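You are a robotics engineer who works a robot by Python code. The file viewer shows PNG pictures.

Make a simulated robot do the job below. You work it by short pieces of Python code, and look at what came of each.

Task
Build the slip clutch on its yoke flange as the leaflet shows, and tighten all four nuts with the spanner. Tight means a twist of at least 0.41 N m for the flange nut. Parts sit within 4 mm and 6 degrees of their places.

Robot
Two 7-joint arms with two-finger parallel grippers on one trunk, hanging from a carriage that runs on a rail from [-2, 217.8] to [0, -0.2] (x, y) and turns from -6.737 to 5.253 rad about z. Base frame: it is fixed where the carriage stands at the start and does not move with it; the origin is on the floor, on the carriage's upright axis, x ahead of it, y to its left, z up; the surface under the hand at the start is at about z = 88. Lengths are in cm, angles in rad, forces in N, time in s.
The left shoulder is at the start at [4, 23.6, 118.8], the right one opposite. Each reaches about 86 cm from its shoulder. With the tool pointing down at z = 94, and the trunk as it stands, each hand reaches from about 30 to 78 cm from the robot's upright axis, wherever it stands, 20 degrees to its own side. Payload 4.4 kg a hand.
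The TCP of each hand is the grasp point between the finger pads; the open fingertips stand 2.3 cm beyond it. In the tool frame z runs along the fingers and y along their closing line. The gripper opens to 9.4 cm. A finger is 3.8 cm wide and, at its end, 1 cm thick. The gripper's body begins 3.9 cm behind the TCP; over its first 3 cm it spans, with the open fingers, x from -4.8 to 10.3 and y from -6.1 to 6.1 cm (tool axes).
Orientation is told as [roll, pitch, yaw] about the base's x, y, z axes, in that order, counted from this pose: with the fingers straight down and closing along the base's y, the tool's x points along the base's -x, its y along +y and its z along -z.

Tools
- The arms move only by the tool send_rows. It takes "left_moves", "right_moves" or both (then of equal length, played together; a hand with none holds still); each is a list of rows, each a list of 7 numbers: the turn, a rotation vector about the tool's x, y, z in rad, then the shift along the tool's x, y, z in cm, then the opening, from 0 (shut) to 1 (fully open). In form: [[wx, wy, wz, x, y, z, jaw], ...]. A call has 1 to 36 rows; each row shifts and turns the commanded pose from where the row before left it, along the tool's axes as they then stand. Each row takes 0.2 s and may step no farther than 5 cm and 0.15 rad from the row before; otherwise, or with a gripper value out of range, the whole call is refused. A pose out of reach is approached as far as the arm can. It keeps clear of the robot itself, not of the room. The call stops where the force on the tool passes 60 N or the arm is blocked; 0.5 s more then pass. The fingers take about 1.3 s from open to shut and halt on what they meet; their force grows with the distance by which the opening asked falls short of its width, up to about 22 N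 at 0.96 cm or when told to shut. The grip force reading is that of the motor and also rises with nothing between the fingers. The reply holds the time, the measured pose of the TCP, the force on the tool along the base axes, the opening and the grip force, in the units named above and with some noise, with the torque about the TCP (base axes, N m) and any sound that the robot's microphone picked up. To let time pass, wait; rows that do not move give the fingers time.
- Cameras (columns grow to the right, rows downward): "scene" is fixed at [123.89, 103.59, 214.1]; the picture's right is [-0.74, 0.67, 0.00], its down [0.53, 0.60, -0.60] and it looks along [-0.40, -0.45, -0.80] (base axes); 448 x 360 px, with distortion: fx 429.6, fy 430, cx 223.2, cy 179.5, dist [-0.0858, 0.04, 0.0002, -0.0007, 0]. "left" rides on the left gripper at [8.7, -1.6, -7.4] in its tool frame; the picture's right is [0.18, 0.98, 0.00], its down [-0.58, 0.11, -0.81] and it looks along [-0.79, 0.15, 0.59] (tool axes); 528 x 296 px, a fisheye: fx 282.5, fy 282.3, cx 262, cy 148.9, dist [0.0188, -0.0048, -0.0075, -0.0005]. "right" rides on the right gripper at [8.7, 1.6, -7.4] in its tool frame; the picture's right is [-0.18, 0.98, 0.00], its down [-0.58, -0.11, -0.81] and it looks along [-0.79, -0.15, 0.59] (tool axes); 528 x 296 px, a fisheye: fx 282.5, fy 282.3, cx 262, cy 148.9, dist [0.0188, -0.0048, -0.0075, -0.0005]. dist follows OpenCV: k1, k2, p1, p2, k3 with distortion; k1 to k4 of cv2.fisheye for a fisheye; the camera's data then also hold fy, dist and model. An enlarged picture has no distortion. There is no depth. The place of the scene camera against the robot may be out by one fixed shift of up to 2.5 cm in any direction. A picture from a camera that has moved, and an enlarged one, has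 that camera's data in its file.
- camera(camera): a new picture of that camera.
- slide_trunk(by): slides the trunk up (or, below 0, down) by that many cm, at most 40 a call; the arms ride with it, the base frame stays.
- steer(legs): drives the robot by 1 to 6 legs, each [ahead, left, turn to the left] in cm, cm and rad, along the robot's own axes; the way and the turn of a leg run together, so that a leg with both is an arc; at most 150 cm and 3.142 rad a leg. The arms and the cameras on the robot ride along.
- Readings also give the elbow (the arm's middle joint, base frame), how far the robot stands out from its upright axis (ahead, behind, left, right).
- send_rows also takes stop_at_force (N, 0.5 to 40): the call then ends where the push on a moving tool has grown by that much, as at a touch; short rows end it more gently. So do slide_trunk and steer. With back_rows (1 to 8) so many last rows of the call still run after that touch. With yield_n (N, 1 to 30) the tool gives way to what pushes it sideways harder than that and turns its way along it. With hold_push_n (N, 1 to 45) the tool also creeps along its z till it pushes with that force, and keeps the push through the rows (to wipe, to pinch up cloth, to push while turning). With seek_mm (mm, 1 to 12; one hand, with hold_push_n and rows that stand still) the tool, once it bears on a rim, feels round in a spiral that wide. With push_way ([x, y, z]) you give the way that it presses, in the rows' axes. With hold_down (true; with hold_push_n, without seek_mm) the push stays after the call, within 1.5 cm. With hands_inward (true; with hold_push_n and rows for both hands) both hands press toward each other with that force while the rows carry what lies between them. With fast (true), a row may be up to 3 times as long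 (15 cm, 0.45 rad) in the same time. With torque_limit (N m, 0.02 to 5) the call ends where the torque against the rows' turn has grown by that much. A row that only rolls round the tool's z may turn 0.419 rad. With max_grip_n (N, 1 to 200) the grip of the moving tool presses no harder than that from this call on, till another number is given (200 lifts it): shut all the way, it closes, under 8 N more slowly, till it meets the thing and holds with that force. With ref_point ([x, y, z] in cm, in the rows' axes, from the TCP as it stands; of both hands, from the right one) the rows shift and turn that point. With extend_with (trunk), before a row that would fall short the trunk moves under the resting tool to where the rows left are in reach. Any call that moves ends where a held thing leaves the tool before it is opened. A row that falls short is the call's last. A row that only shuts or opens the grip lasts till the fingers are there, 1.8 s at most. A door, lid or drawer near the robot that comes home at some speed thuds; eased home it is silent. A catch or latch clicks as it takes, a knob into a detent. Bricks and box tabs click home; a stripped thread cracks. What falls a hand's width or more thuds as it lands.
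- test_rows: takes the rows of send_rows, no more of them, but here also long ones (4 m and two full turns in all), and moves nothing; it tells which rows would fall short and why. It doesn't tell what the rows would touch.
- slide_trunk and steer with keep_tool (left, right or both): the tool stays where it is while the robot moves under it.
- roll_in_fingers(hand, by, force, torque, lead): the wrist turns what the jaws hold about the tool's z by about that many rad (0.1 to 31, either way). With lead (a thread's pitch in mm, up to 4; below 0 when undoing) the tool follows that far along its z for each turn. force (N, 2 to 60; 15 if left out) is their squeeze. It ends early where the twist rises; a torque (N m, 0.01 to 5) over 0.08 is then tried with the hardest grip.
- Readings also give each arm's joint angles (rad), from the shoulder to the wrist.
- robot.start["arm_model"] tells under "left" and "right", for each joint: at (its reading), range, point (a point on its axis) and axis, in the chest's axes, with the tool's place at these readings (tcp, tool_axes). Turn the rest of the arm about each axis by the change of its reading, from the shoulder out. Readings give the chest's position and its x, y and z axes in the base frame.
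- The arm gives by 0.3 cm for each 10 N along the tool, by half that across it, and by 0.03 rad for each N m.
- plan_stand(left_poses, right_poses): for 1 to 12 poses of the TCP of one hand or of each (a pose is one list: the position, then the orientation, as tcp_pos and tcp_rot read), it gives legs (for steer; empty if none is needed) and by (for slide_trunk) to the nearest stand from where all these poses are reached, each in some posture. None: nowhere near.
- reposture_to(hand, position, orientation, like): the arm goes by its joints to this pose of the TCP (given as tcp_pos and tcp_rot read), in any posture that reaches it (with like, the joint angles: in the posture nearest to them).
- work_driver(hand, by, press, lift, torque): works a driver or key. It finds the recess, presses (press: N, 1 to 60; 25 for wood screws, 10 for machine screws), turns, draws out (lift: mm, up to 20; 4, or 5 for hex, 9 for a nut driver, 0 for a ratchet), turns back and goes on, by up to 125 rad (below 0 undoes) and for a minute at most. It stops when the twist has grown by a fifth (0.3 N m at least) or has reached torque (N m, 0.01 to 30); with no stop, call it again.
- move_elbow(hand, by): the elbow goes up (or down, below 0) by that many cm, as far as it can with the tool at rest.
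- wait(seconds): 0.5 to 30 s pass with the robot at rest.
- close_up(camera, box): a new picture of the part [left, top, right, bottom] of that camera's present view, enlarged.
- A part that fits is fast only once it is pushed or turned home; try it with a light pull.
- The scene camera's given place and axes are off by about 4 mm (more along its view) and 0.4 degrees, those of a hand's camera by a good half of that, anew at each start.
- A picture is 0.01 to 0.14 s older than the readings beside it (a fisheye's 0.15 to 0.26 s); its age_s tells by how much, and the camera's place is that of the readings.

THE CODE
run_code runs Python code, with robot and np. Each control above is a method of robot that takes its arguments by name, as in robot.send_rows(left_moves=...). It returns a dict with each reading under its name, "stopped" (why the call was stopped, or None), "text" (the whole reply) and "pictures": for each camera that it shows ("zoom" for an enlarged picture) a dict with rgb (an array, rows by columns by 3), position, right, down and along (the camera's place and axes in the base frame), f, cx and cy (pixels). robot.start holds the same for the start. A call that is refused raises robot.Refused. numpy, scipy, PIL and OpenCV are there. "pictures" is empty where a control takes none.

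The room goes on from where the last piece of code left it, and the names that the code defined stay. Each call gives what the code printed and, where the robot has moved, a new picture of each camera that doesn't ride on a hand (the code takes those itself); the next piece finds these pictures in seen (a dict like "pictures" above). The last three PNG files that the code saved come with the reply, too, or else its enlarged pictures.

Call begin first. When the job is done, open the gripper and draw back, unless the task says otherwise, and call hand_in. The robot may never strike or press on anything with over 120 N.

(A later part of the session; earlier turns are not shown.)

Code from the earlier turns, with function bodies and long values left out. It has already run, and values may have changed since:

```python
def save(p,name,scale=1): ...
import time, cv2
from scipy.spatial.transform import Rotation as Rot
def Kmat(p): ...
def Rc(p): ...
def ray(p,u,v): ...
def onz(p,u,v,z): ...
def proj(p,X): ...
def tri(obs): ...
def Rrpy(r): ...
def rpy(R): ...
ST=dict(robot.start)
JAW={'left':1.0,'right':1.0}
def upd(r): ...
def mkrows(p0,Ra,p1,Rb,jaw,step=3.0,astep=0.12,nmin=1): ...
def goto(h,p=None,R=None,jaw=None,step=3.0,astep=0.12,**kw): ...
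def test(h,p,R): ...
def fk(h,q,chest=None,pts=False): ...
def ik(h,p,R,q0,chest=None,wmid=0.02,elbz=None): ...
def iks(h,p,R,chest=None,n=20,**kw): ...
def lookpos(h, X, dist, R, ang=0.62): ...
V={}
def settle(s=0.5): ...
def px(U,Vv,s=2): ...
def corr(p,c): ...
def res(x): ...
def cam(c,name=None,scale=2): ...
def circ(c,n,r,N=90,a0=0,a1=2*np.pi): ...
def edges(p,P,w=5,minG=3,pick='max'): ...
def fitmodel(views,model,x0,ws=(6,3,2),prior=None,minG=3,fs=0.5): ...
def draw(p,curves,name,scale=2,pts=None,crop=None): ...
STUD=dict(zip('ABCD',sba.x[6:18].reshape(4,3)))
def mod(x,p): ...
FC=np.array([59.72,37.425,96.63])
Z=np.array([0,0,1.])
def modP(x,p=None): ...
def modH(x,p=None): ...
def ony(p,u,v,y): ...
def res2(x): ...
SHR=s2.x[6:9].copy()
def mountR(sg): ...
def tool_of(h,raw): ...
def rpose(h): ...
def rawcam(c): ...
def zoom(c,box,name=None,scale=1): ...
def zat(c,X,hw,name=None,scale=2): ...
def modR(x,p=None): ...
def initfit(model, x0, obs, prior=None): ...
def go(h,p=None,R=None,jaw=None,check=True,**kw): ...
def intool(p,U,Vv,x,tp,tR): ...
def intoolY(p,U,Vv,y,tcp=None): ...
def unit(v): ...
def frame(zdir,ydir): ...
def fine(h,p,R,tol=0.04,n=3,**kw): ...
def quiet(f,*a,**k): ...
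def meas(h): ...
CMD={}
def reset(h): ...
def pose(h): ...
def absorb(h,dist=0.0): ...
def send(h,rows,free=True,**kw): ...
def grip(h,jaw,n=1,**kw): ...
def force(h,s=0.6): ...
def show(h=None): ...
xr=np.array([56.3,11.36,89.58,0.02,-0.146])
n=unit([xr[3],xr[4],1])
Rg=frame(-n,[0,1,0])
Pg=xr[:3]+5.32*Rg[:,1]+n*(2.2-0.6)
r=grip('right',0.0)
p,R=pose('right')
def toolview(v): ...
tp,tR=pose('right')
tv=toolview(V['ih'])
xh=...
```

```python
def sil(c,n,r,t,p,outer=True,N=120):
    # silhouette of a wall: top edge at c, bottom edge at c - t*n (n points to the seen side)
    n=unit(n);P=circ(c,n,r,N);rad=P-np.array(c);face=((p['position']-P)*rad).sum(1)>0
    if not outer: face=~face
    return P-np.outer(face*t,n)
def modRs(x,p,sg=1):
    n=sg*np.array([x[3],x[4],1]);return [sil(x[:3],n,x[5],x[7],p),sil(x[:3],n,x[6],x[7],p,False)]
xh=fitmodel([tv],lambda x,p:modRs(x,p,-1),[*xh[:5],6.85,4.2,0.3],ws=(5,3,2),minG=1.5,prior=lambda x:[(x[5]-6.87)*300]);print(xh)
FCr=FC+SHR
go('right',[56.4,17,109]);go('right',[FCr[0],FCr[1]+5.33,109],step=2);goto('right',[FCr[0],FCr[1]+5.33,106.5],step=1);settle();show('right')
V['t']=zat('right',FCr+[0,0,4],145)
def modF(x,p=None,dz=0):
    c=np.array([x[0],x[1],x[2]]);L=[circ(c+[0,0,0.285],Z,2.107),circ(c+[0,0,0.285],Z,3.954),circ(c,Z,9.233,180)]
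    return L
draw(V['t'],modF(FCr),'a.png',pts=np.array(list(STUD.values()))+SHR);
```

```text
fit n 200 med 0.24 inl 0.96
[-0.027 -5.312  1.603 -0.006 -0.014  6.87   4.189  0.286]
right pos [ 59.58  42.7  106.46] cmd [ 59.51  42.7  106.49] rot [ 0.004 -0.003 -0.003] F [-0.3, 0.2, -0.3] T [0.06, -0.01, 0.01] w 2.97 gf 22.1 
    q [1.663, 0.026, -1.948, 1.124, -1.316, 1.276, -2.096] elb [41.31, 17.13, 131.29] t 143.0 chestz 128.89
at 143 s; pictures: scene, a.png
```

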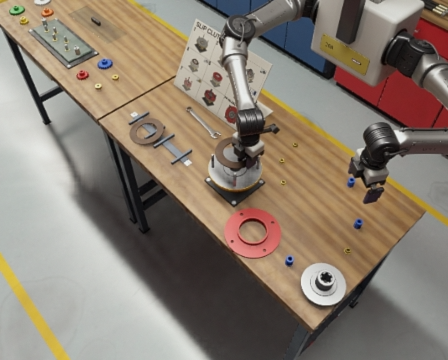

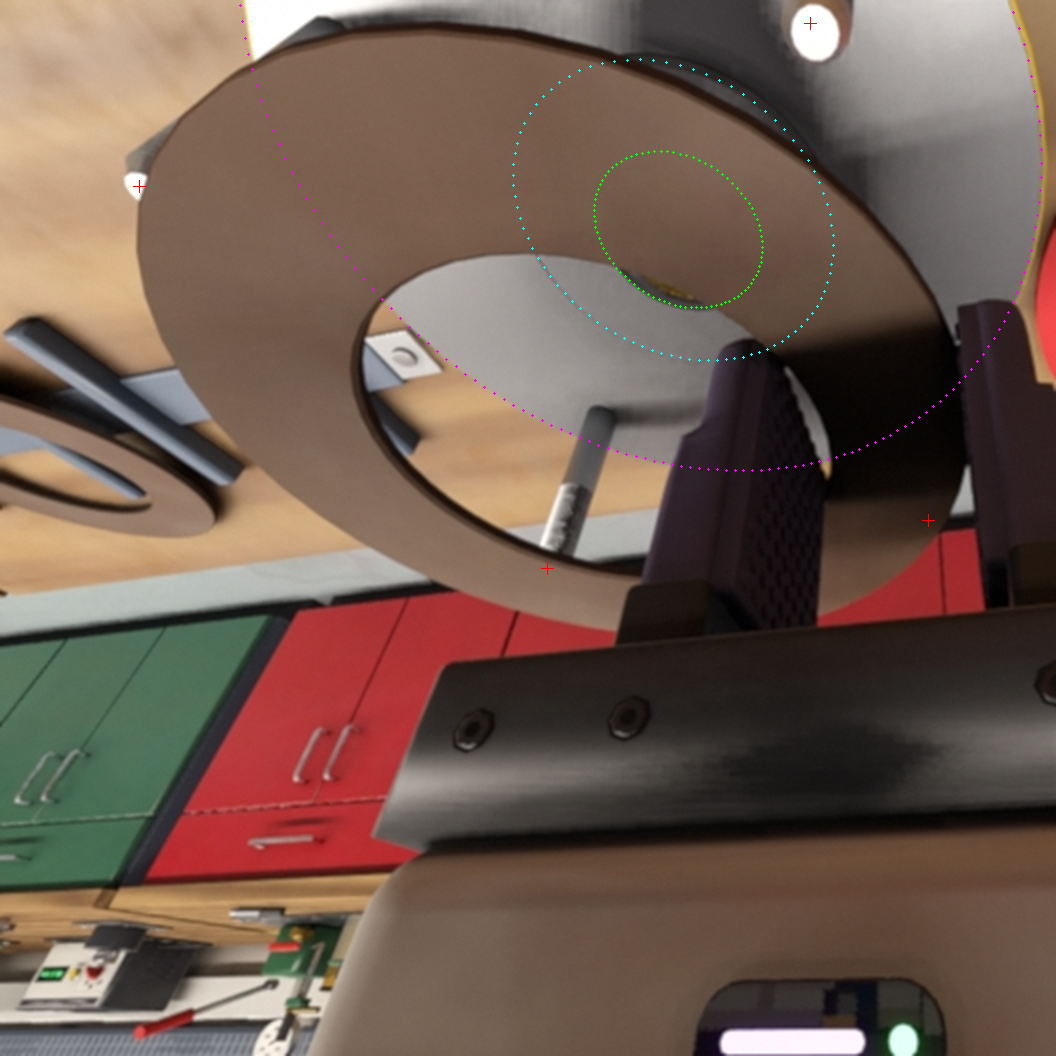

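```python
p,R=pose('right');goto('right',[p[0],p[1],100.0],step=0.5,stop_at_force=3);settle();show('right')
V['t']=zat('right',FCr+[0,0,1],145);v=V['t'];tv=toolview(v)
xh=fitmodel([tv],lambda x,p:modRs(x,p,-1),xh,ws=(3,2),minG=1.5,prior=lambda x:[(x[5]-6.87)*300,(x[7]-0.29)*300]);print(xh)
tp,tR=v['tcp'];print('ring centre',tp+tR@xh[:3])
draw(v,modF(FCr),'a.png',pts=np.array(list(STUD.values()))+SHR);
```

```text
right pos [59.63 42.72 99.98] cmd [59.55 42.7  99.99] rot [ 0.004 -0.002 -0.005] F [-0.4, -0.5, -1.2] T [0.02, -0.02, 0.0] w 2.97 gf 22.4 
    q [1.559, 0.002, -1.983, 1.059, -1.37, 1.204, -2.114] elb [41.33, 17.96, 127.25] t 146.5 chestz 128.89 
fit n 192 med 0.23 inl 0.94
[-0.032 -5.312  1.608 -0.008 -0.015  6.87   4.19   0.29 ]
ring centre [59.568 37.388 98.324]
at 146 s; pictures: scene, a.png
```

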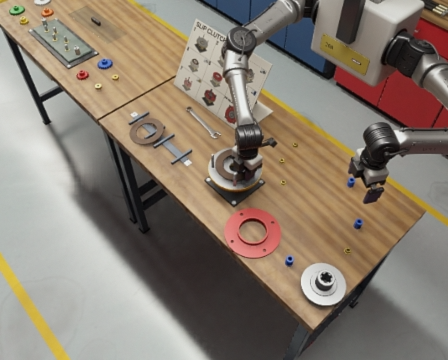

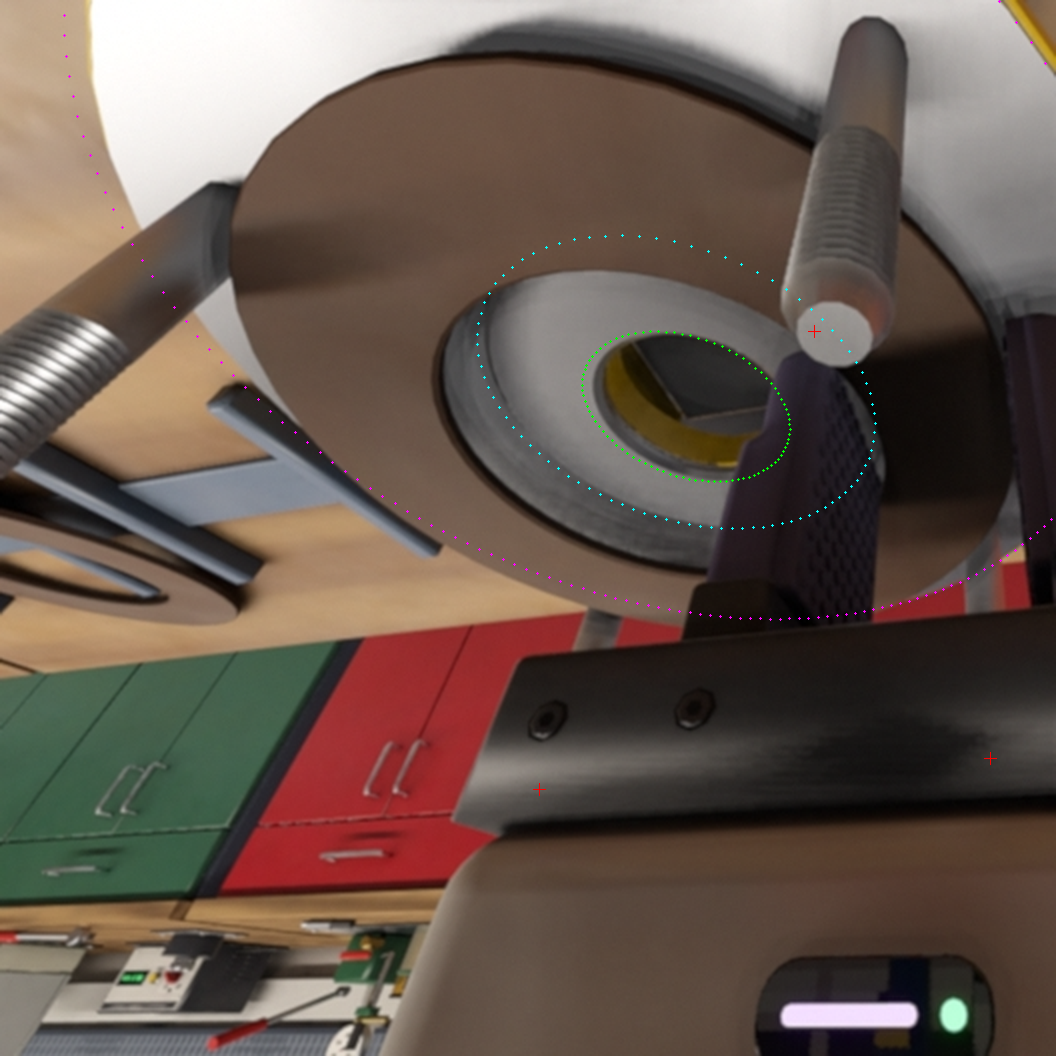

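```python
SOFF={k:STUD[k]-FC for k in STUD}
for k in SOFF: SOFF[k][2]=6.29
def cylsil(c0,c1,r,p,N=12):
    c0=np.array(c0,float);c1=np.array(c1,float);a=unit(c1-c0);d=p['position']-c0;d=d-a*(d@a);D=np.linalg.norm(d);u=d/D;w=np.cross(a,u);ca=r/D;sa=np.sqrt(1-ca*ca)
    t=np.linspace(0,1,N)[:,None];return [c0+t*(c1-c0)+r*(ca*u+s*sa*w) for s in(1,-1)]
def modF2(x,p):
    c=np.array(x[:3]);L=modF(c)
    for k in 'ABCD':
        L.append(circ(c+SOFF[k],Z,0.3,24));b=c+SOFF[k]*[1,1,0];L+=cylsil(b+[0,0,0.5],b+[0,0,5.8],0.5,p)
    return L
x=initfit(modF2,FCr,[(v,3+3,[(834,301),(871,335),(836,366),(797,332)]),(v,0,[(595,385),(660,457),(720,474)]),(v,2,[(92,20),(105,150),(1030,45)])]);print(x)
x=fitmodel([v],modF2,x,ws=(2,1.5));print(x,'ring-flange',tp+tR@xh[:3]-x)
draw(v,modF2(x,v),'a.png');
```

```text
init rms 2.03
[59.608 37.484 96.595]
fit n 206 med 0.28 inl 0.83
[59.602 37.478 96.605] ring-flange [-0.033 -0.091  1.72 ]
at 146 s; pictures: a.png
```

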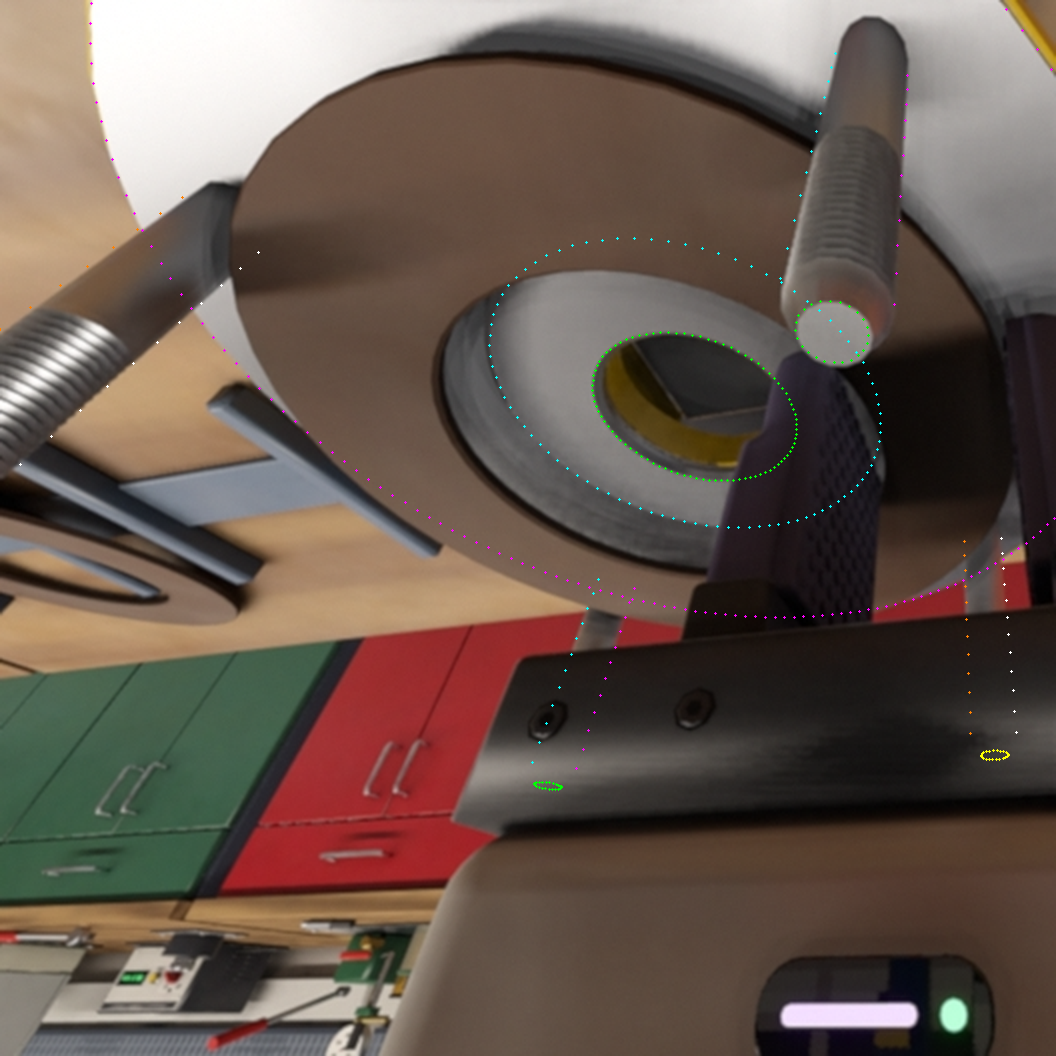

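```python
xF=x.copy()
p,R=pose('right');goto('right',p+[0.03,0.09,-0.5],step=0.3,free=False)
p,R=pose('right');r=goto('right',p+[0,0,-0.7],step=0.1,stop_at_force=2.5,free=False);settle();show('right')
v=V['t']=zat('right',FCr+[0,0,1],145);tv=toolview(v);tp,tR=v['tcp']
xh=fitmodel([tv],lambda x,p:modRs(x,p,-1),xh,ws=(3,2),minG=1.5,prior=lambda x:[(x[5]-6.87)*300,(x[7]-0.29)*300]);print(xh)
x=fitmodel([v],modF2,xF,ws=(6,3,1.5));print(x,'ring-flange',tp+tR@xh[:3]-x)
draw(v,modF2(x,v),'a.png');
```

```text
STOPPED: stopped in row 7 (right hand): the force on the tool changed by as much as was asked; the commanded pose now lies on the row's line, as far along as the tool got
right pos [59.49 42.8  99.04] cmd [59.46 42.96 99.08] rot [ 0.004 -0.002 -0.004] F [0.9, 0.4, -0.2] T [0.05, 0.02, -0.02] w 2.97 gf 22.2 
    q [1.543, -0.005, -1.988, 1.047, -1.379, 1.194, -2.114] elb [40.94, 18.29, 126.7] t 149.6 chestz 128.89 
fit n 182 med 0.23 inl 0.86
[-0.031 -5.311  1.605 -0.006 -0.013  6.87   4.183  0.29 ]
fit n 259 med 0.23 inl 0.9
[59.568 37.375 96.577] ring-flange [-0.121  0.127  0.84 ]
at 150 s; pictures: scene, a.png
```

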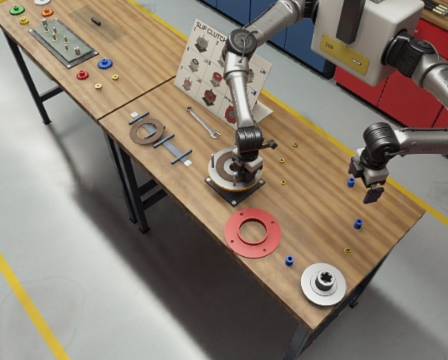

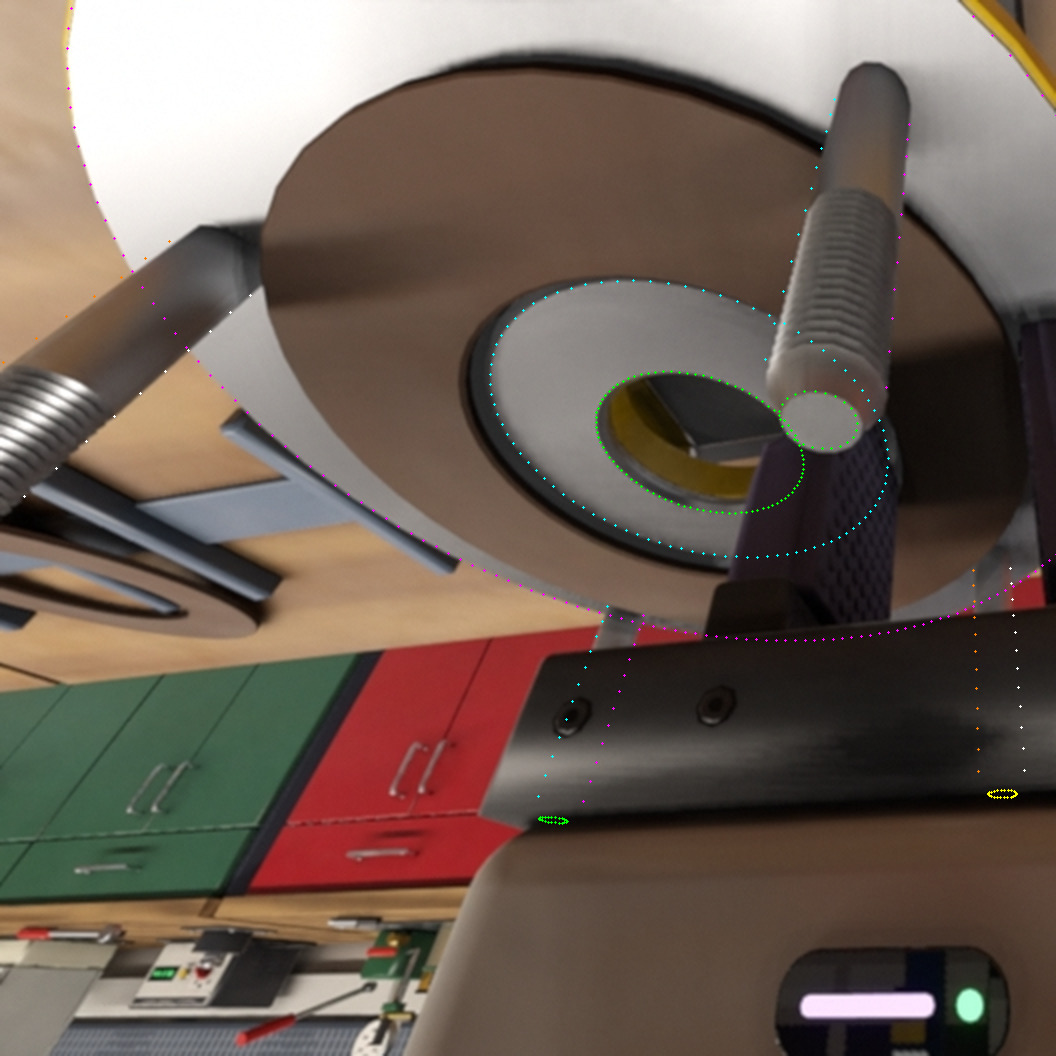

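```python
def ringoff():
    global xh,xF
    settle();v=V['t']=zat('right',FCr+[0,0,1],145);tv=toolview(v);tp,tR=v['tcp']
    xh=quiet(fitmodel,[tv],lambda x,p:modRs(x,p,-1),xh,ws=(3,2),minG=1.5,prior=lambda x:[(x[5]-6.87)*300,(x[7]-0.29)*300])
    xF=quiet(fitmodel,[v],modF2,xF,ws=(7,3,1.5));return tp+tR@xh[:3]-xF
xF=x.copy();e=np.array([-0.12,0.127,0.84])
for i in range(4):
    p,R=pose('right');goto('right',p+[-e[0],-e[1],0.92-e[2]],free=False);e=ringoff();print(e,ST['right_mean force'])
    if np.hypot(e[0],e[1])<0.06:break
draw(V['t'],modF2(xF,V['t']),'a.png');
```

```text
[-0.031 -0.028  0.919] [-0.35, -0.07, -0.49]
at 151 s; pictures: scene, a.png
```

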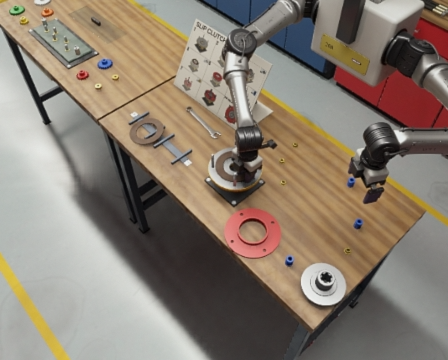

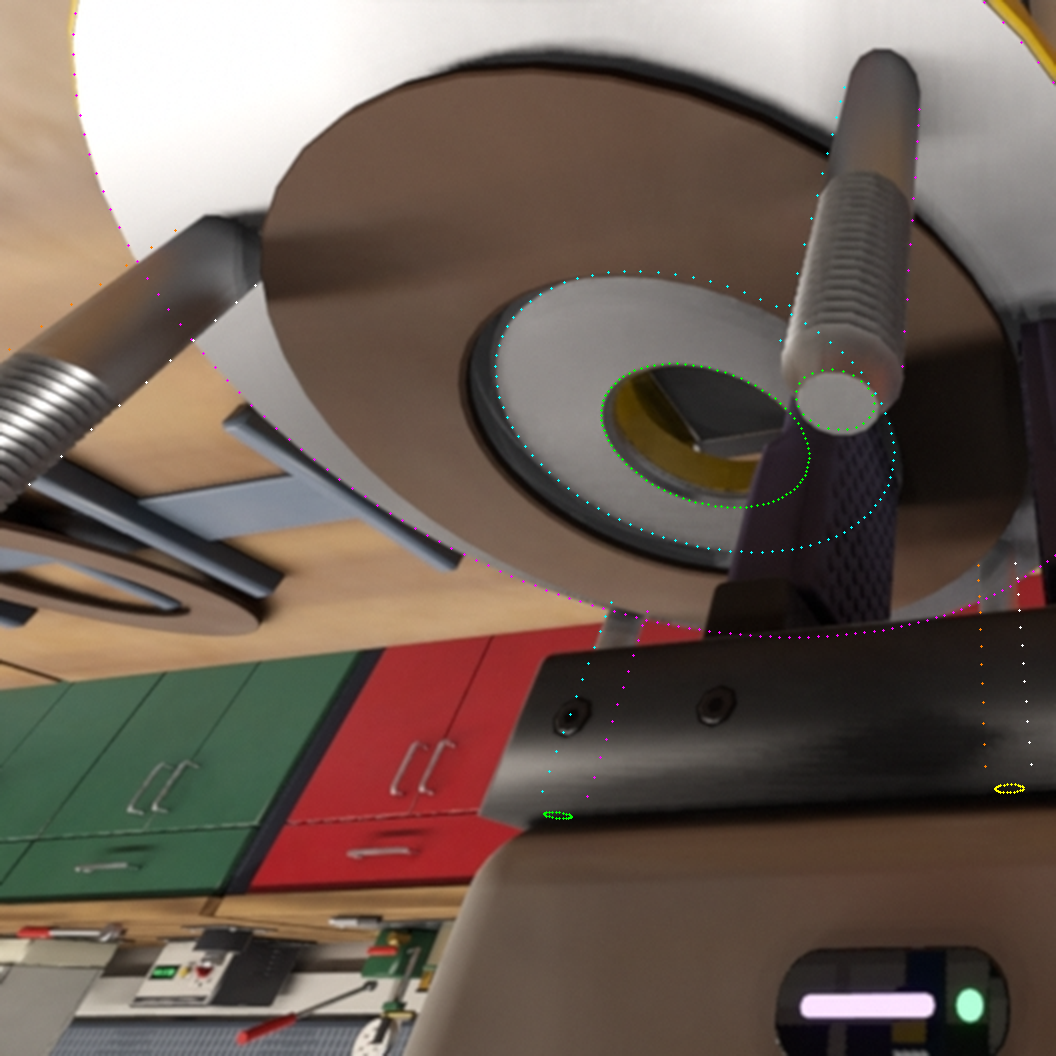

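```python
r=grip('right',0.47);settle();print([l for l in r['text'].split('\n') if not l.startswith(('left','right'))])
p,R=pose('right');goto('right',p+[0,0,10],step=1.5);
R=Rrpy([0,0,0]);P=lookpos('right',FCr,22,R,0.66);print(P);go('right',P,R,jaw=1.0);settle()
v=V['t']=zat('right',FCr,110)
xF=fitmodel([v],lambda x,p:[modF2(x,p)[i] for i in (0,2,3,6,9,12)],FCr+[0.1,0,-0.1],ws=(7,3,1.5));print(xF)
x=fitmodel([v],modRs,[xF[0],xF[1],xF[2]+0.3,0,0,6.87,4.19,0.29],ws=(5,3,2),prior=lambda x:[(x[5]-6.87)*300,(x[7]-0.29)*300]);print(x,x[:3]-xF)
draw(v,[],'a.png');
```

```text
['time_s: 151.7', 'trunk travel left (down, up): [-42.7, 34.3]', 'robot x, y, heading: [-0.31, 38.6, 0.003]', 'stands out: [65.3, 9.4, 63.2, 30.1]', 'chest position: [-0.25, 38.55, 128.89]', 'chest axes: [[1.0, 0.0014, 0.0], [-0.0014, 1.0, 0.0], [0.0, 0.0, 1.0]]']
[ 54.897  38.23  106.718]
fit n 187 med 0.35 inl 0.81
[59.511 37.319 96.725]
fit n 180 med 0.25 inl 0.87
[59.428 37.327 97.162  0.003  0.003  6.87   4.174  0.29 ] [-0.083  0.008  0.437]
at 156 s; pictures: scene, a.png
```

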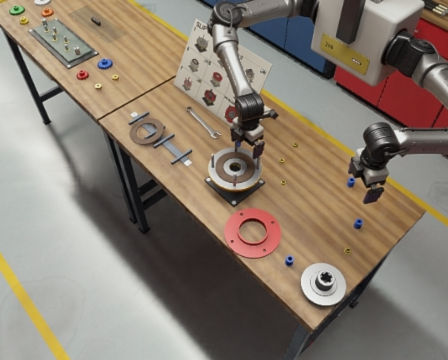

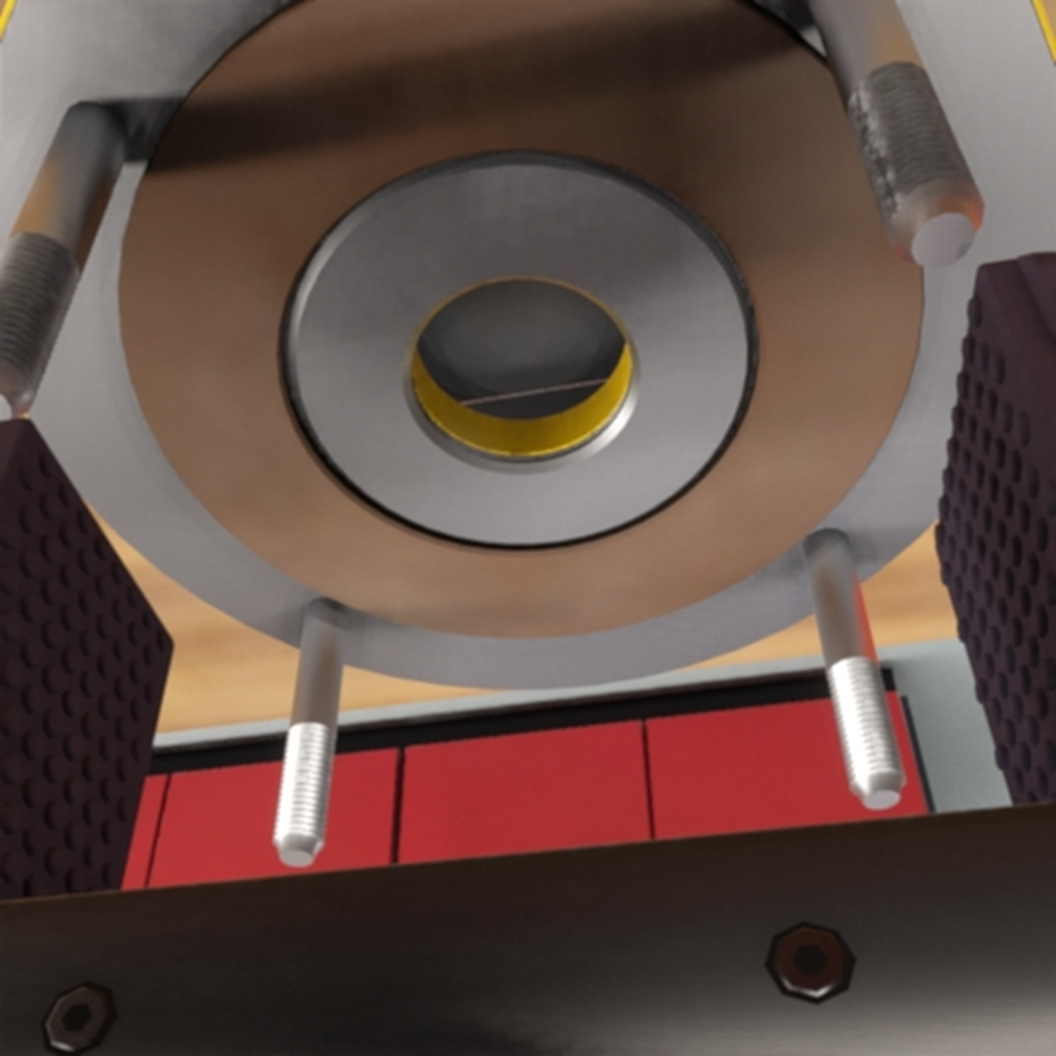

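```python
go('right',[55,38,116]);go('right',[60,2,126],[0,0,-0.8]);
upd(robot.move_elbow(hand='right',by=6));show('right')
upd(robot.steer(legs=[[0,10,0]]));upd(robot.slide_trunk(by=-4));reset('left');reset('right');show()
HBc=np.array([66.72,85.28,94.25])
Rg=Rrpy([0,0,0]);go('left',[66.7,85.3,104],Rg,jaw=0.85);go('left',[66.72,85.28,98.5],step=1.5);settle();show('left')
def modH2(x,p=None):
    c=np.array(x[:3]);n=unit([x[3],x[4],1]) if len(x)>3 else Z
    return [sil(c-4.23*n,n,6.84,0.45,p),circ(c,n,1.78),circ(c-3.95*n,n,3.97)]+cylsil(c-0.4*n,c-3.6*n,2.68,p)
v=V['t']=zat('left',HBc-[0,0,2],130)
draw(v,modH2(HBc,v),'a.png');
```

```text
right pos [ 60.33   2.24 126.2 ] cmd [ 60.27   2.16 126.13] rot [ 0.003  0.002 -0.795] F [-0.4, -0.1, -0.1] T [-0.01, 0.0, 0.01] w 9.38 gf 0.0 
    q [2.264, 0.653, -2.45, 1.293, -0.93, 1.375, -2.012] elb [29.17, -5.86, 146.77] t 161.5 chestz 128.92 
left pos [ 49.73  88.2  116.14] cmd [ 49.73  88.2  116.14] rot [-0.002 -0.002 -0.502] F [0.0, 0.8, 0.5] T [-0.01, 0.02, 0.0] w 9.38 gf 0.1 
    q [1.785, 1.134, -1.649, 1.761, 1.684, -1.667, 0.124] elb [21.65, 104.63, 129.13] t 164.3 chestz 125.1 
right pos [ 60.2   12.32 122.03] cmd [ 60.2   12.32 122.03] rot [-0.     0.001 -0.797] F [0.4, -0.3, 0.4] T [-0.01, -0.03, -0.02] w 9.38 gf 0.2 
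    q [2.258, 0.656, -2.445, 1.299, -0.941, 1.374, -2.005] elb [28.9, 3.87, 142.94] t 164.3 chestz 125.1 
left pos [66.73 85.25 98.39] cmd [66.72 85.27 98.43] rot [-0.001  0.002  0.002] F [-0.4, -0.5, 0.6] T [0.0, 0.02, -0.02] w 8.02 gf 0.0 
    q [1.449, 0.63, -1.672, 0.929, 1.597, -1.377, 0.3] elb [35.21, 91.53, 120.77] t 167.9 chestz 125.05
at 168 s; pictures: scene, a.png
```

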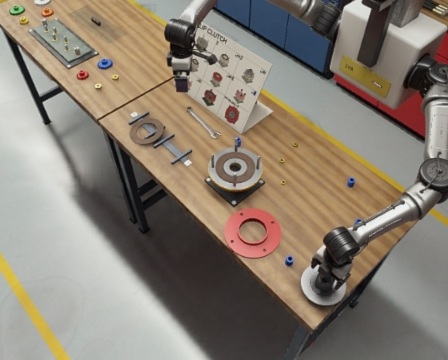

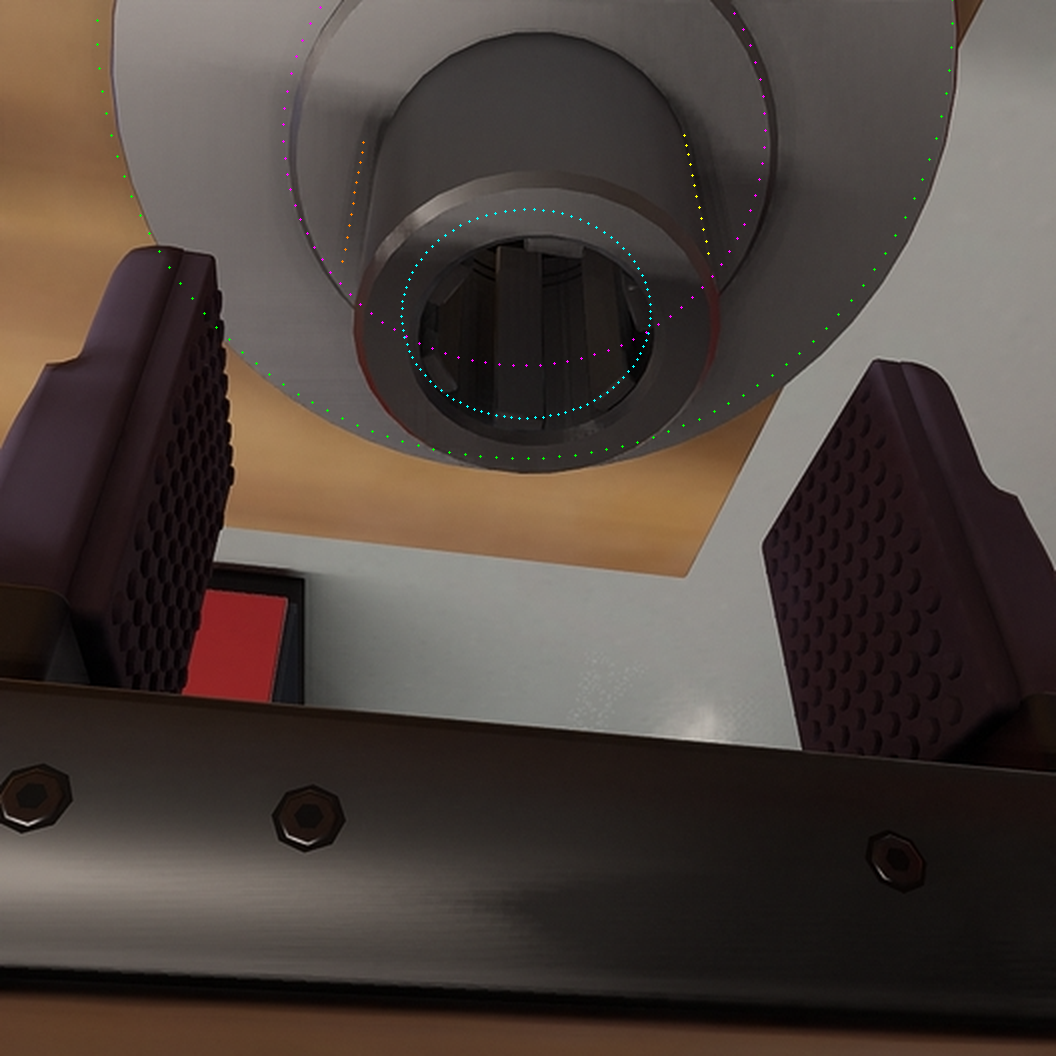

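```python
def modH3(c,s,p,n=Z):
    c=np.array(c);return [sil(c-s[0]*n,n,s[1],0.45,p),circ(c,n,s[2]),circ(c-s[3]*n,n,s[4]),circ(c,n,s[6])]+cylsil(c-0.4*n,c-3.6*n,s[5],p)
sH=[4.25,6.84,1.75,4.0,4.0,2.68,2.5]
x=initfit(lambda x,p:modH3(x,sH,p),HBc,[(v,0,[(112,60),(135,200),(955,60),(900,255),(800,370),(300,395)]),(v,1,[(530,236),(653,340),(530,443),(418,335)])]);print(x)
for i,k in enumerate(['h1','h2','t']):V[k]['i']=i
def mm(x,p): return modH3(x[3*p['i']:3*p['i']+3],x[9:],p)
xx=fitmodel([V['h1'],V['h2'],V['t']],mm,[*HBc,*HBc,*x,*sH],ws=(5,3,2),minG=1.5,prior=lambda x:[(x[2]-x[5])*20,(x[2]-x[8])*20,(x[2]-94.3)*20]);print(xx)
sH=xx[9:];HBc=xx[6:9];draw(v,modH3(HBc,sH,v),'a.png');print(v['tcp'][0],pose('left')[0])
```

```text
init rms 1.86
[66.997 85.473 94.361]
fit n 936 med 0.2 inl 0.9
[66.705 85.321 94.309 66.888 85.2   94.122 67.077 85.496 94.351  4.398  6.916  1.88   4.104  3.991  2.677  2.527]
[66.822 85.324 98.392] [66.72  85.266 98.431]
at 168 s; pictures: a.png
```

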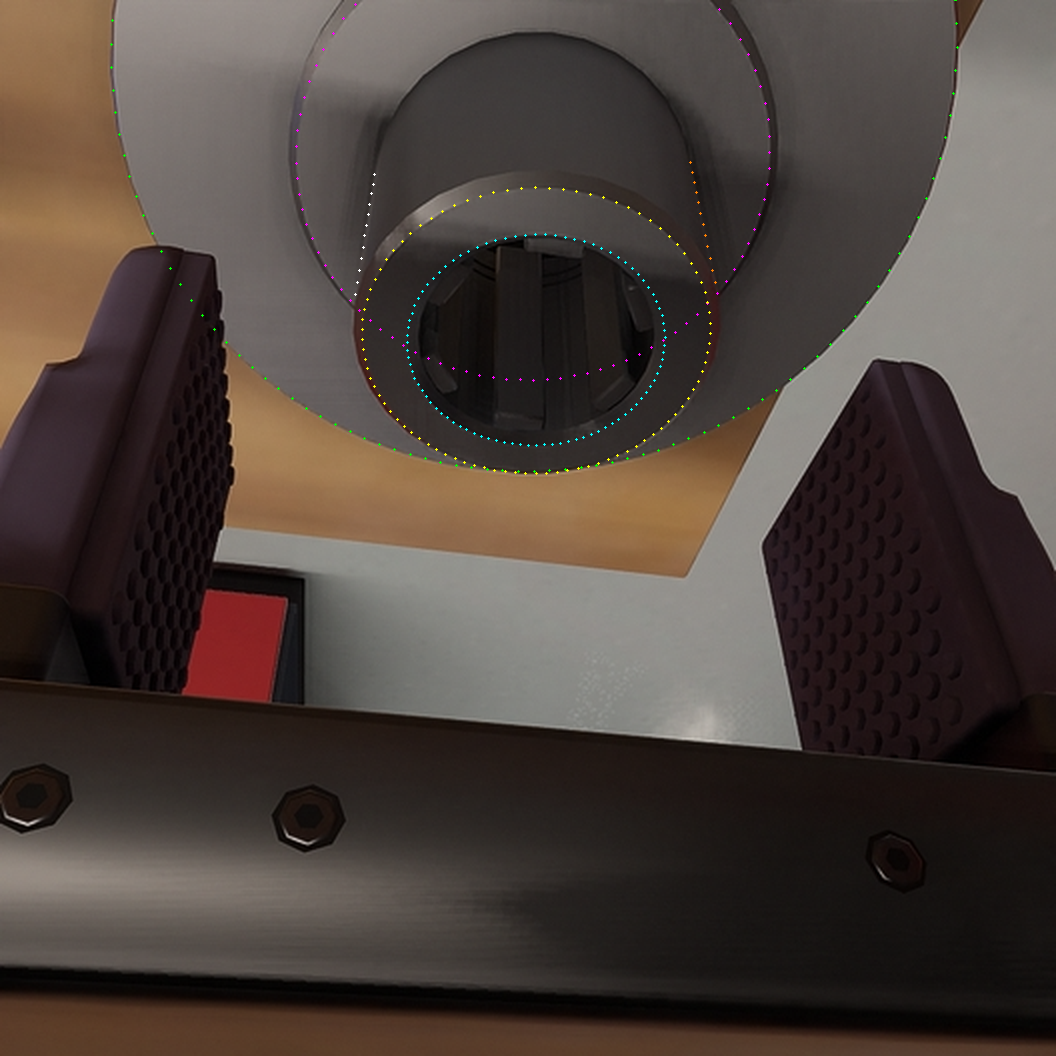

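```python
d=HBc-v['tcp'][0];p,R=pose('left');goto('left',p+[d[0],d[1],-1.5]);goto('left',p+d+[0,0,-1.0],step=0.5,stop_at_force=4);settle();show('left')
grip('left',0.63);grip('left',0.0);show('left');HUBZ=pose('left')[0][2]
p,R=pose('left');goto('left',p+[0,0,1.0],step=0.25);print(force('left',1.0),ST['left_mean force']);show('left')
tp,tR=pose('left');v=V['t']=zat('left',tp+tR@np.array([0,0,1.5]),145);tv=toolview(v)
def modHt(x,p): return modH3(x[:3],sH,p,-unit([x[3],x[4],1]))
xhub=fitmodel([tv],modHt,[0,0,-1.0,0,0],ws=(8,4,2),minG=1.5);print(xhub)
draw(tv,modHt(xhub,tv),'a.png');
```

```text
left pos [66.79 85.46 93.39] cmd [66.93 85.43 93.39] rot [0.001 0.003 0.002] F [1.1, 1.0, 0.0] T [-0.02, 0.01, -0.04] w 8.02 gf 0.0 
    q [1.4, 0.592, -1.723, 0.845, 1.63, -1.293, 0.257] elb [35.7, 90.38, 118.47] t 171.1 chestz 124.58 
left pos [66.75 85.35 93.44] cmd [66.93 85.43 93.39] rot [-0.002  0.003  0.   ] F [0.0, -2.6, 0.5] T [0.05, 0.0, 0.04] w 5.4 gf 21.9 
    q [1.4, 0.59, -1.724, 0.846, 1.63, -1.293, 0.257] elb [35.7, 90.34, 118.42] t 173.0 chestz 124.58 
(array([  0.2,  -0.5, -12.8]), array([ 0.  , -0.03,  0.01])) [0.11, 0.03, -12.73]
left pos [66.68 85.34 94.36] cmd [66.86 85.42 94.38] rot [-0.001  0.003  0.   ] F [0.2, -0.5, -12.8] T [0.0, -0.03, 0.01] w 5.4 gf 21.5 
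    q [1.414, 0.599, -1.717, 0.86, 1.627, -1.312, 0.264] elb [35.7, 90.85, 119.08] t 175.5 chestz 124.54 
fit n 299 med 0.25 inl 0.89
[-0.137  0.063 -0.621 -0.007  0.001]
at 176 s; pictures: scene, a.png
```

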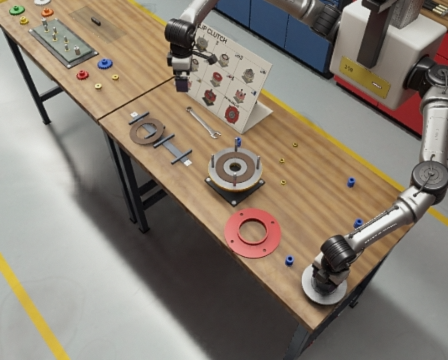

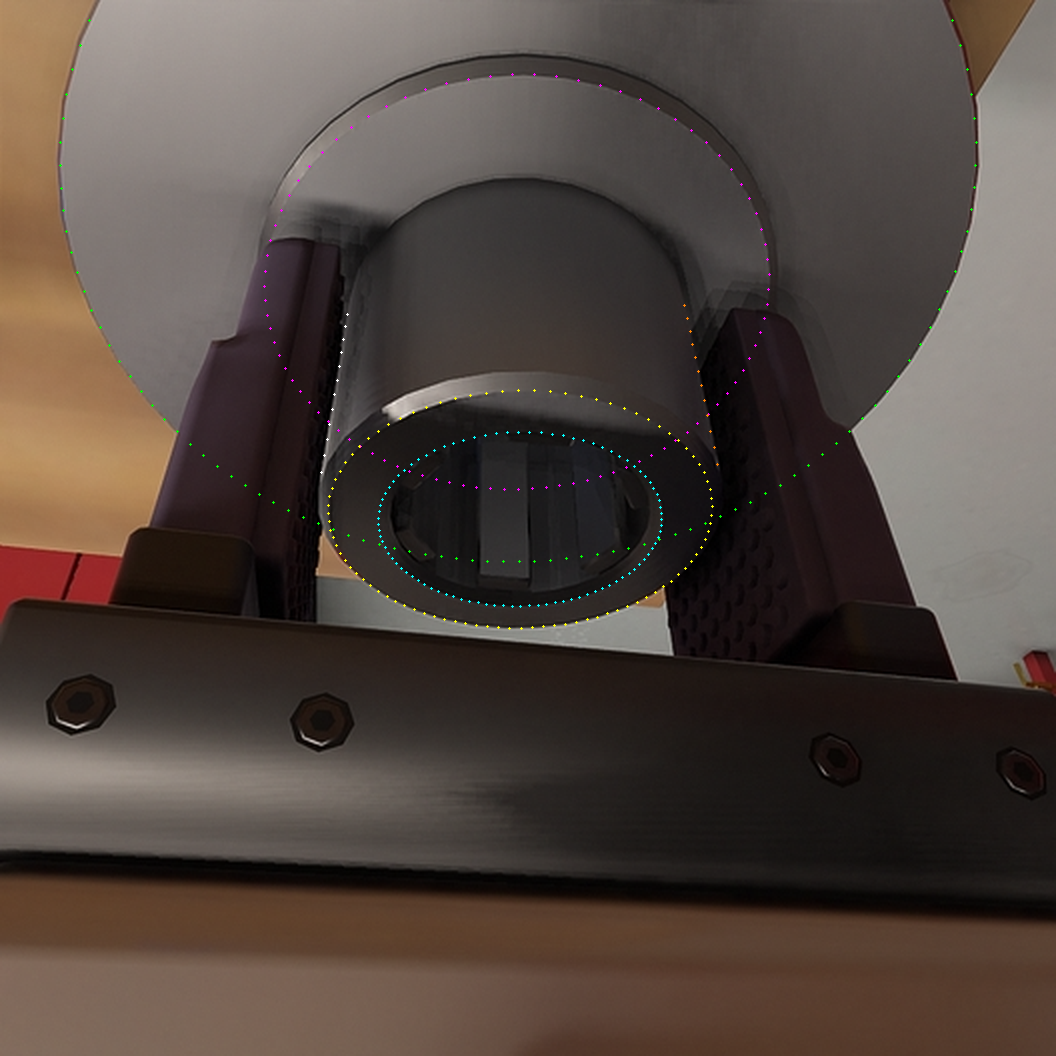

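```python
print(intoolY(v,735,310,2.72), intoolY(v,338,246,-2.68))
for i in range(2):
    settle(2);v=V['t']=zat('left',tp+tR@np.array([0,0,1.5]),145);tv=toolview(v)
    xhub=fitmodel([tv],modHt,xhub,ws=(4,2),minG=1.5);print(xhub,ST['left_mean force'],v['tcp'][0])
zat('scene',[66,85,92],35,'a.png');
```

```text
[1.892 2.72  2.055] [ 2.05  -2.68   1.868]
fit n 303 med 0.23 inl 0.88
[-0.139  0.063 -0.444 -0.007  0.001] [-0.1, -0.02, -12.93] [66.772 85.337 94.357]
fit n 264 med 0.26 inl 0.89
[-0.133  0.062 -0.253 -0.009  0.002] [-0.03, 0.03, -12.66] [66.772 85.343 94.348]
at 180 s; pictures: scene, a.png
```

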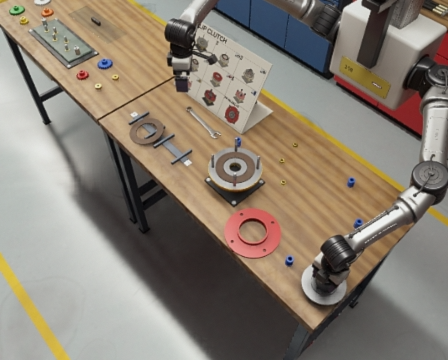

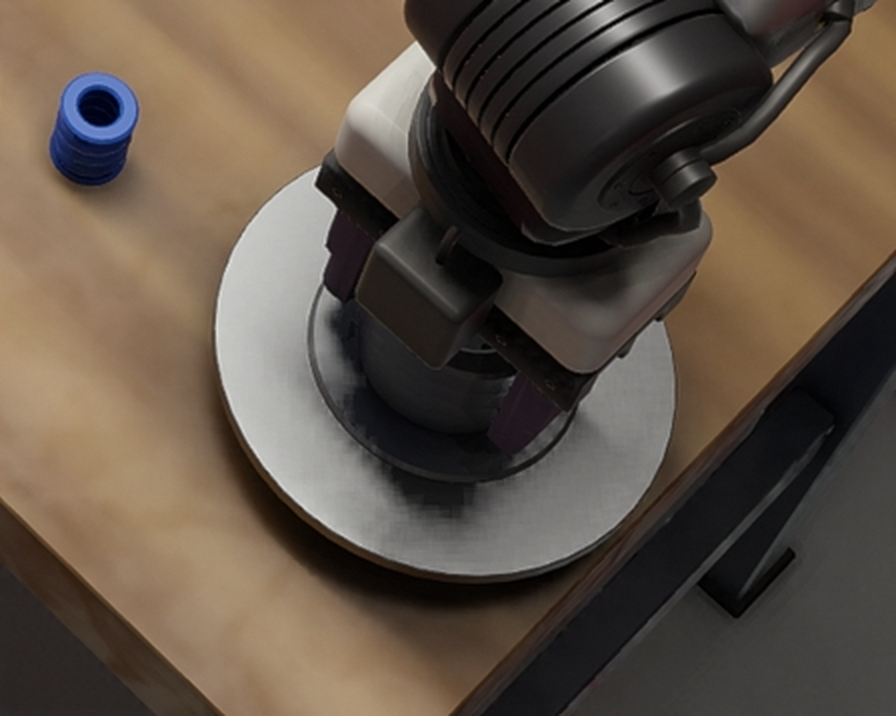

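```python
p,R=pose('left');goto('left',p+[0,0,-0.6],step=0.1,stop_at_force=10,free=False);print(force('left',0.5))
grip('left',0.8);settle();show('left')
tp,tR=pose('left');v=V['t']=zat('left',tp+tR@np.array([0,0,1.5]),145);tv=toolview(v)
xhub=fitmodel([tv],modHt,xhub,ws=(8,4,2),minG=1.5);print(xhub)
HUBTOP=tp+tR@xhub[:3];print(HUBTOP)
goto('left',[tp[0],tp[1],110],step=4);go('left',[59.72,37.42,110],[0,0,0],step=5);goto('left',[59.72,37.42,108]);settle();show('left')
v=V['t']=zat('left',FC+[0,0,4],145)
FSEL=(0,2,3,4,5,6,7,8,9,10,11,12,13,14)
xF=fitmodel([v],lambda x,p:[modF2(x,p)[i] for i in FSEL],FC,ws=(10,5,2));print(xF,'rel',xF-v['tcp'][0],'cmdframe',xF-v['tcp'][0]+pose('left')[0])
draw(v,modF2(xF,v),'a.png');
```

```text
(array([-2.7, -2. , -1.9]), array([ 0.03, -0.02,  0.03]))
left pos [66.86 85.49 94.22] cmd [66.86 85.42 93.78] rot [-0.001  0.003  0.002] F [-0.4, -0.1, 0.4] T [0.0, -0.03, -0.01] w 7.48 gf 0.1 
    q [1.407, 0.595, -1.71, 0.852, 1.623, -1.311, 0.258] elb [35.55, 90.42, 118.73] t 183.7 chestz 124.63 
fit n 290 med 0.24 inl 0.94
[-0.076 -0.022 -0.022 -0.006  0.003]
[66.94  85.397 93.804]
  (pose off by [-0.543  0.328  0.265] )
left pos [ 59.87  37.3  108.  ] cmd [ 59.8   37.27 107.96] rot [-0.  0. -0.] F [-1.0, -0.3, -0.5] T [-0.02, -0.01, -0.01] w 7.48 gf 0.1 
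    q [1.609, -0.154, -1.667, 0.866, 1.669, -1.518, 1.014] elb [40.09, 63.25, 125.5] t 188.9 chestz 124.51 
fit n 214 med 0.25 inl 0.87
[59.78  37.443 96.605] rel [ -0.03    0.122 -11.363] cmdframe [59.774 37.394 96.596]
at 189 s; pictures: scene, a.png
```

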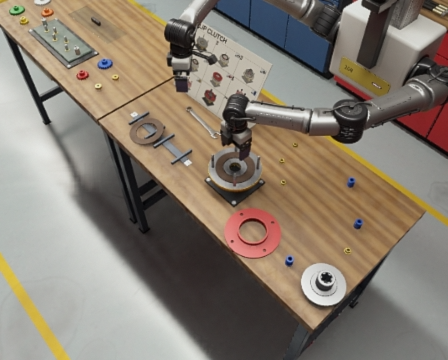

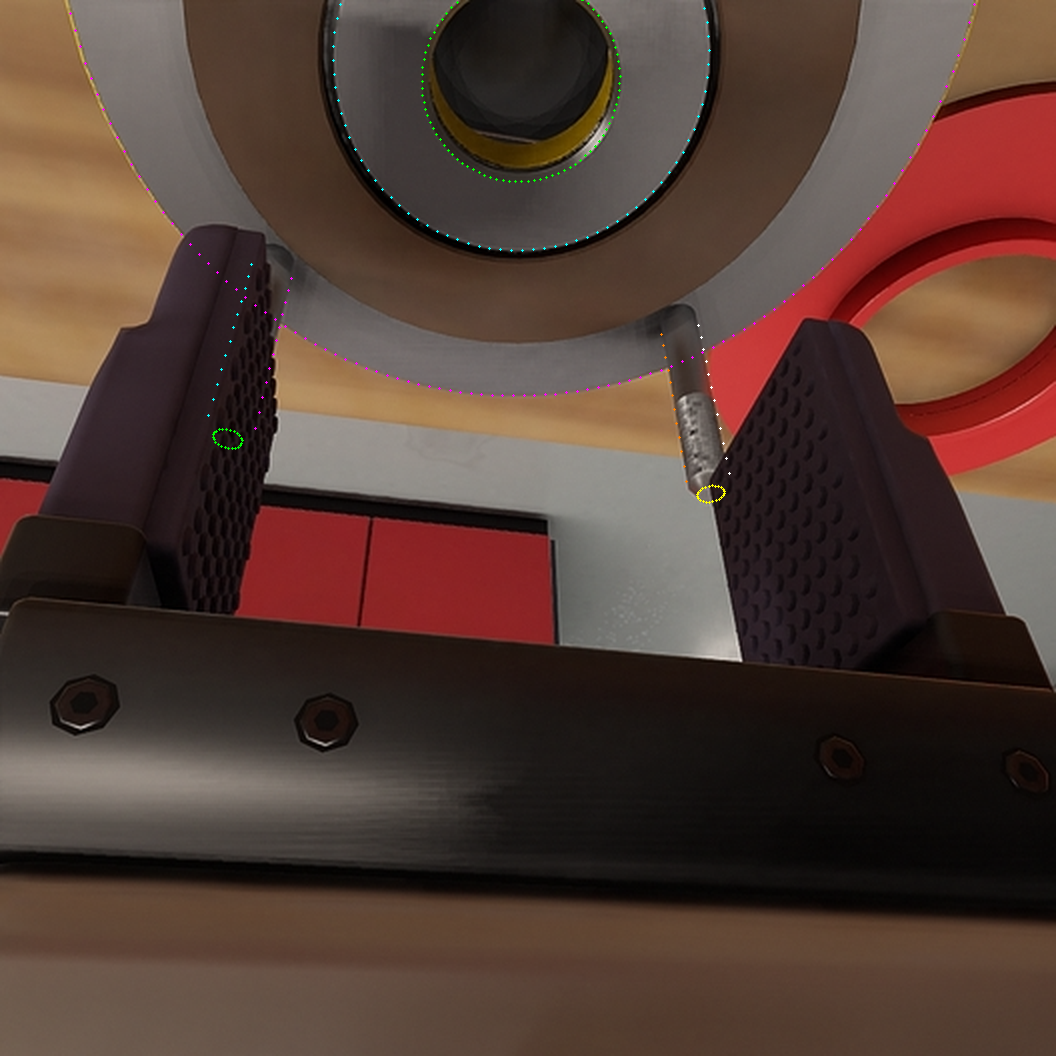

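```python
def absorb(h,dist=0.0):
    c=CMD[h];p,R=meas(h);c['v']+=0.01**2+(0.004*dist)**2
    if np.linalg.norm(p-c['p'])>0.35:
        e0=p-c['p'];settle();p,R=meas(h)
        if np.linalg.norm(p-c['p'])>0.35: print('  (pose off by',e0,p-c['p'],')');c['v']+=0.3**2
    k=c['v']/(c['v']+0.08**2);c['p']=c['p']+k*(p-c['p']);c['R']=c['R']@Rot.from_rotvec(k*Rot.from_matrix(c['R'].T@R).as_rotvec()).as_matrix();c['v']*=1-k
goto('left',[59.77,37.40,102.3],step=1);settle();show('left')
t0=time.time();v=V['t']=zat('left',FC+[0,0,2],148);t1=time.time()
FS2=(2,3,4,5,6,7,8)
xF=fitmodel([v],lambda x,p:[modF2(x,p)[i] for i in FS2],xF,ws=(10,5,2));print(xF,'rel',xF-v['tcp'][0],'cmdframe',xF-v['tcp'][0]+pose('left')[0],t1-t0,time.time()-t1)
draw(v,modF2(xF,v),'a.png');
```

```text
left pos [ 60.05  37.45 102.25] cmd [ 59.88  37.42 102.28] rot [0.001 0.    0.   ] F [0.0, -0.4, -0.6] T [0.01, 0.03, -0.01] w 7.48 gf 0.1 
    q [1.517, -0.166, -1.691, 0.831, 1.607, -1.454, 0.997] elb [39.57, 62.72, 122.0] t 190.9 chestz 124.51 
fit n 72 med 0.15 inl 0.94
[59.815 37.562 96.523] rel [-0.235  0.095 -5.748] cmdframe [59.643 37.516 96.533] 2.4873225688934326 0.930396556854248
at 191 s; pictures: scene, a.png
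```

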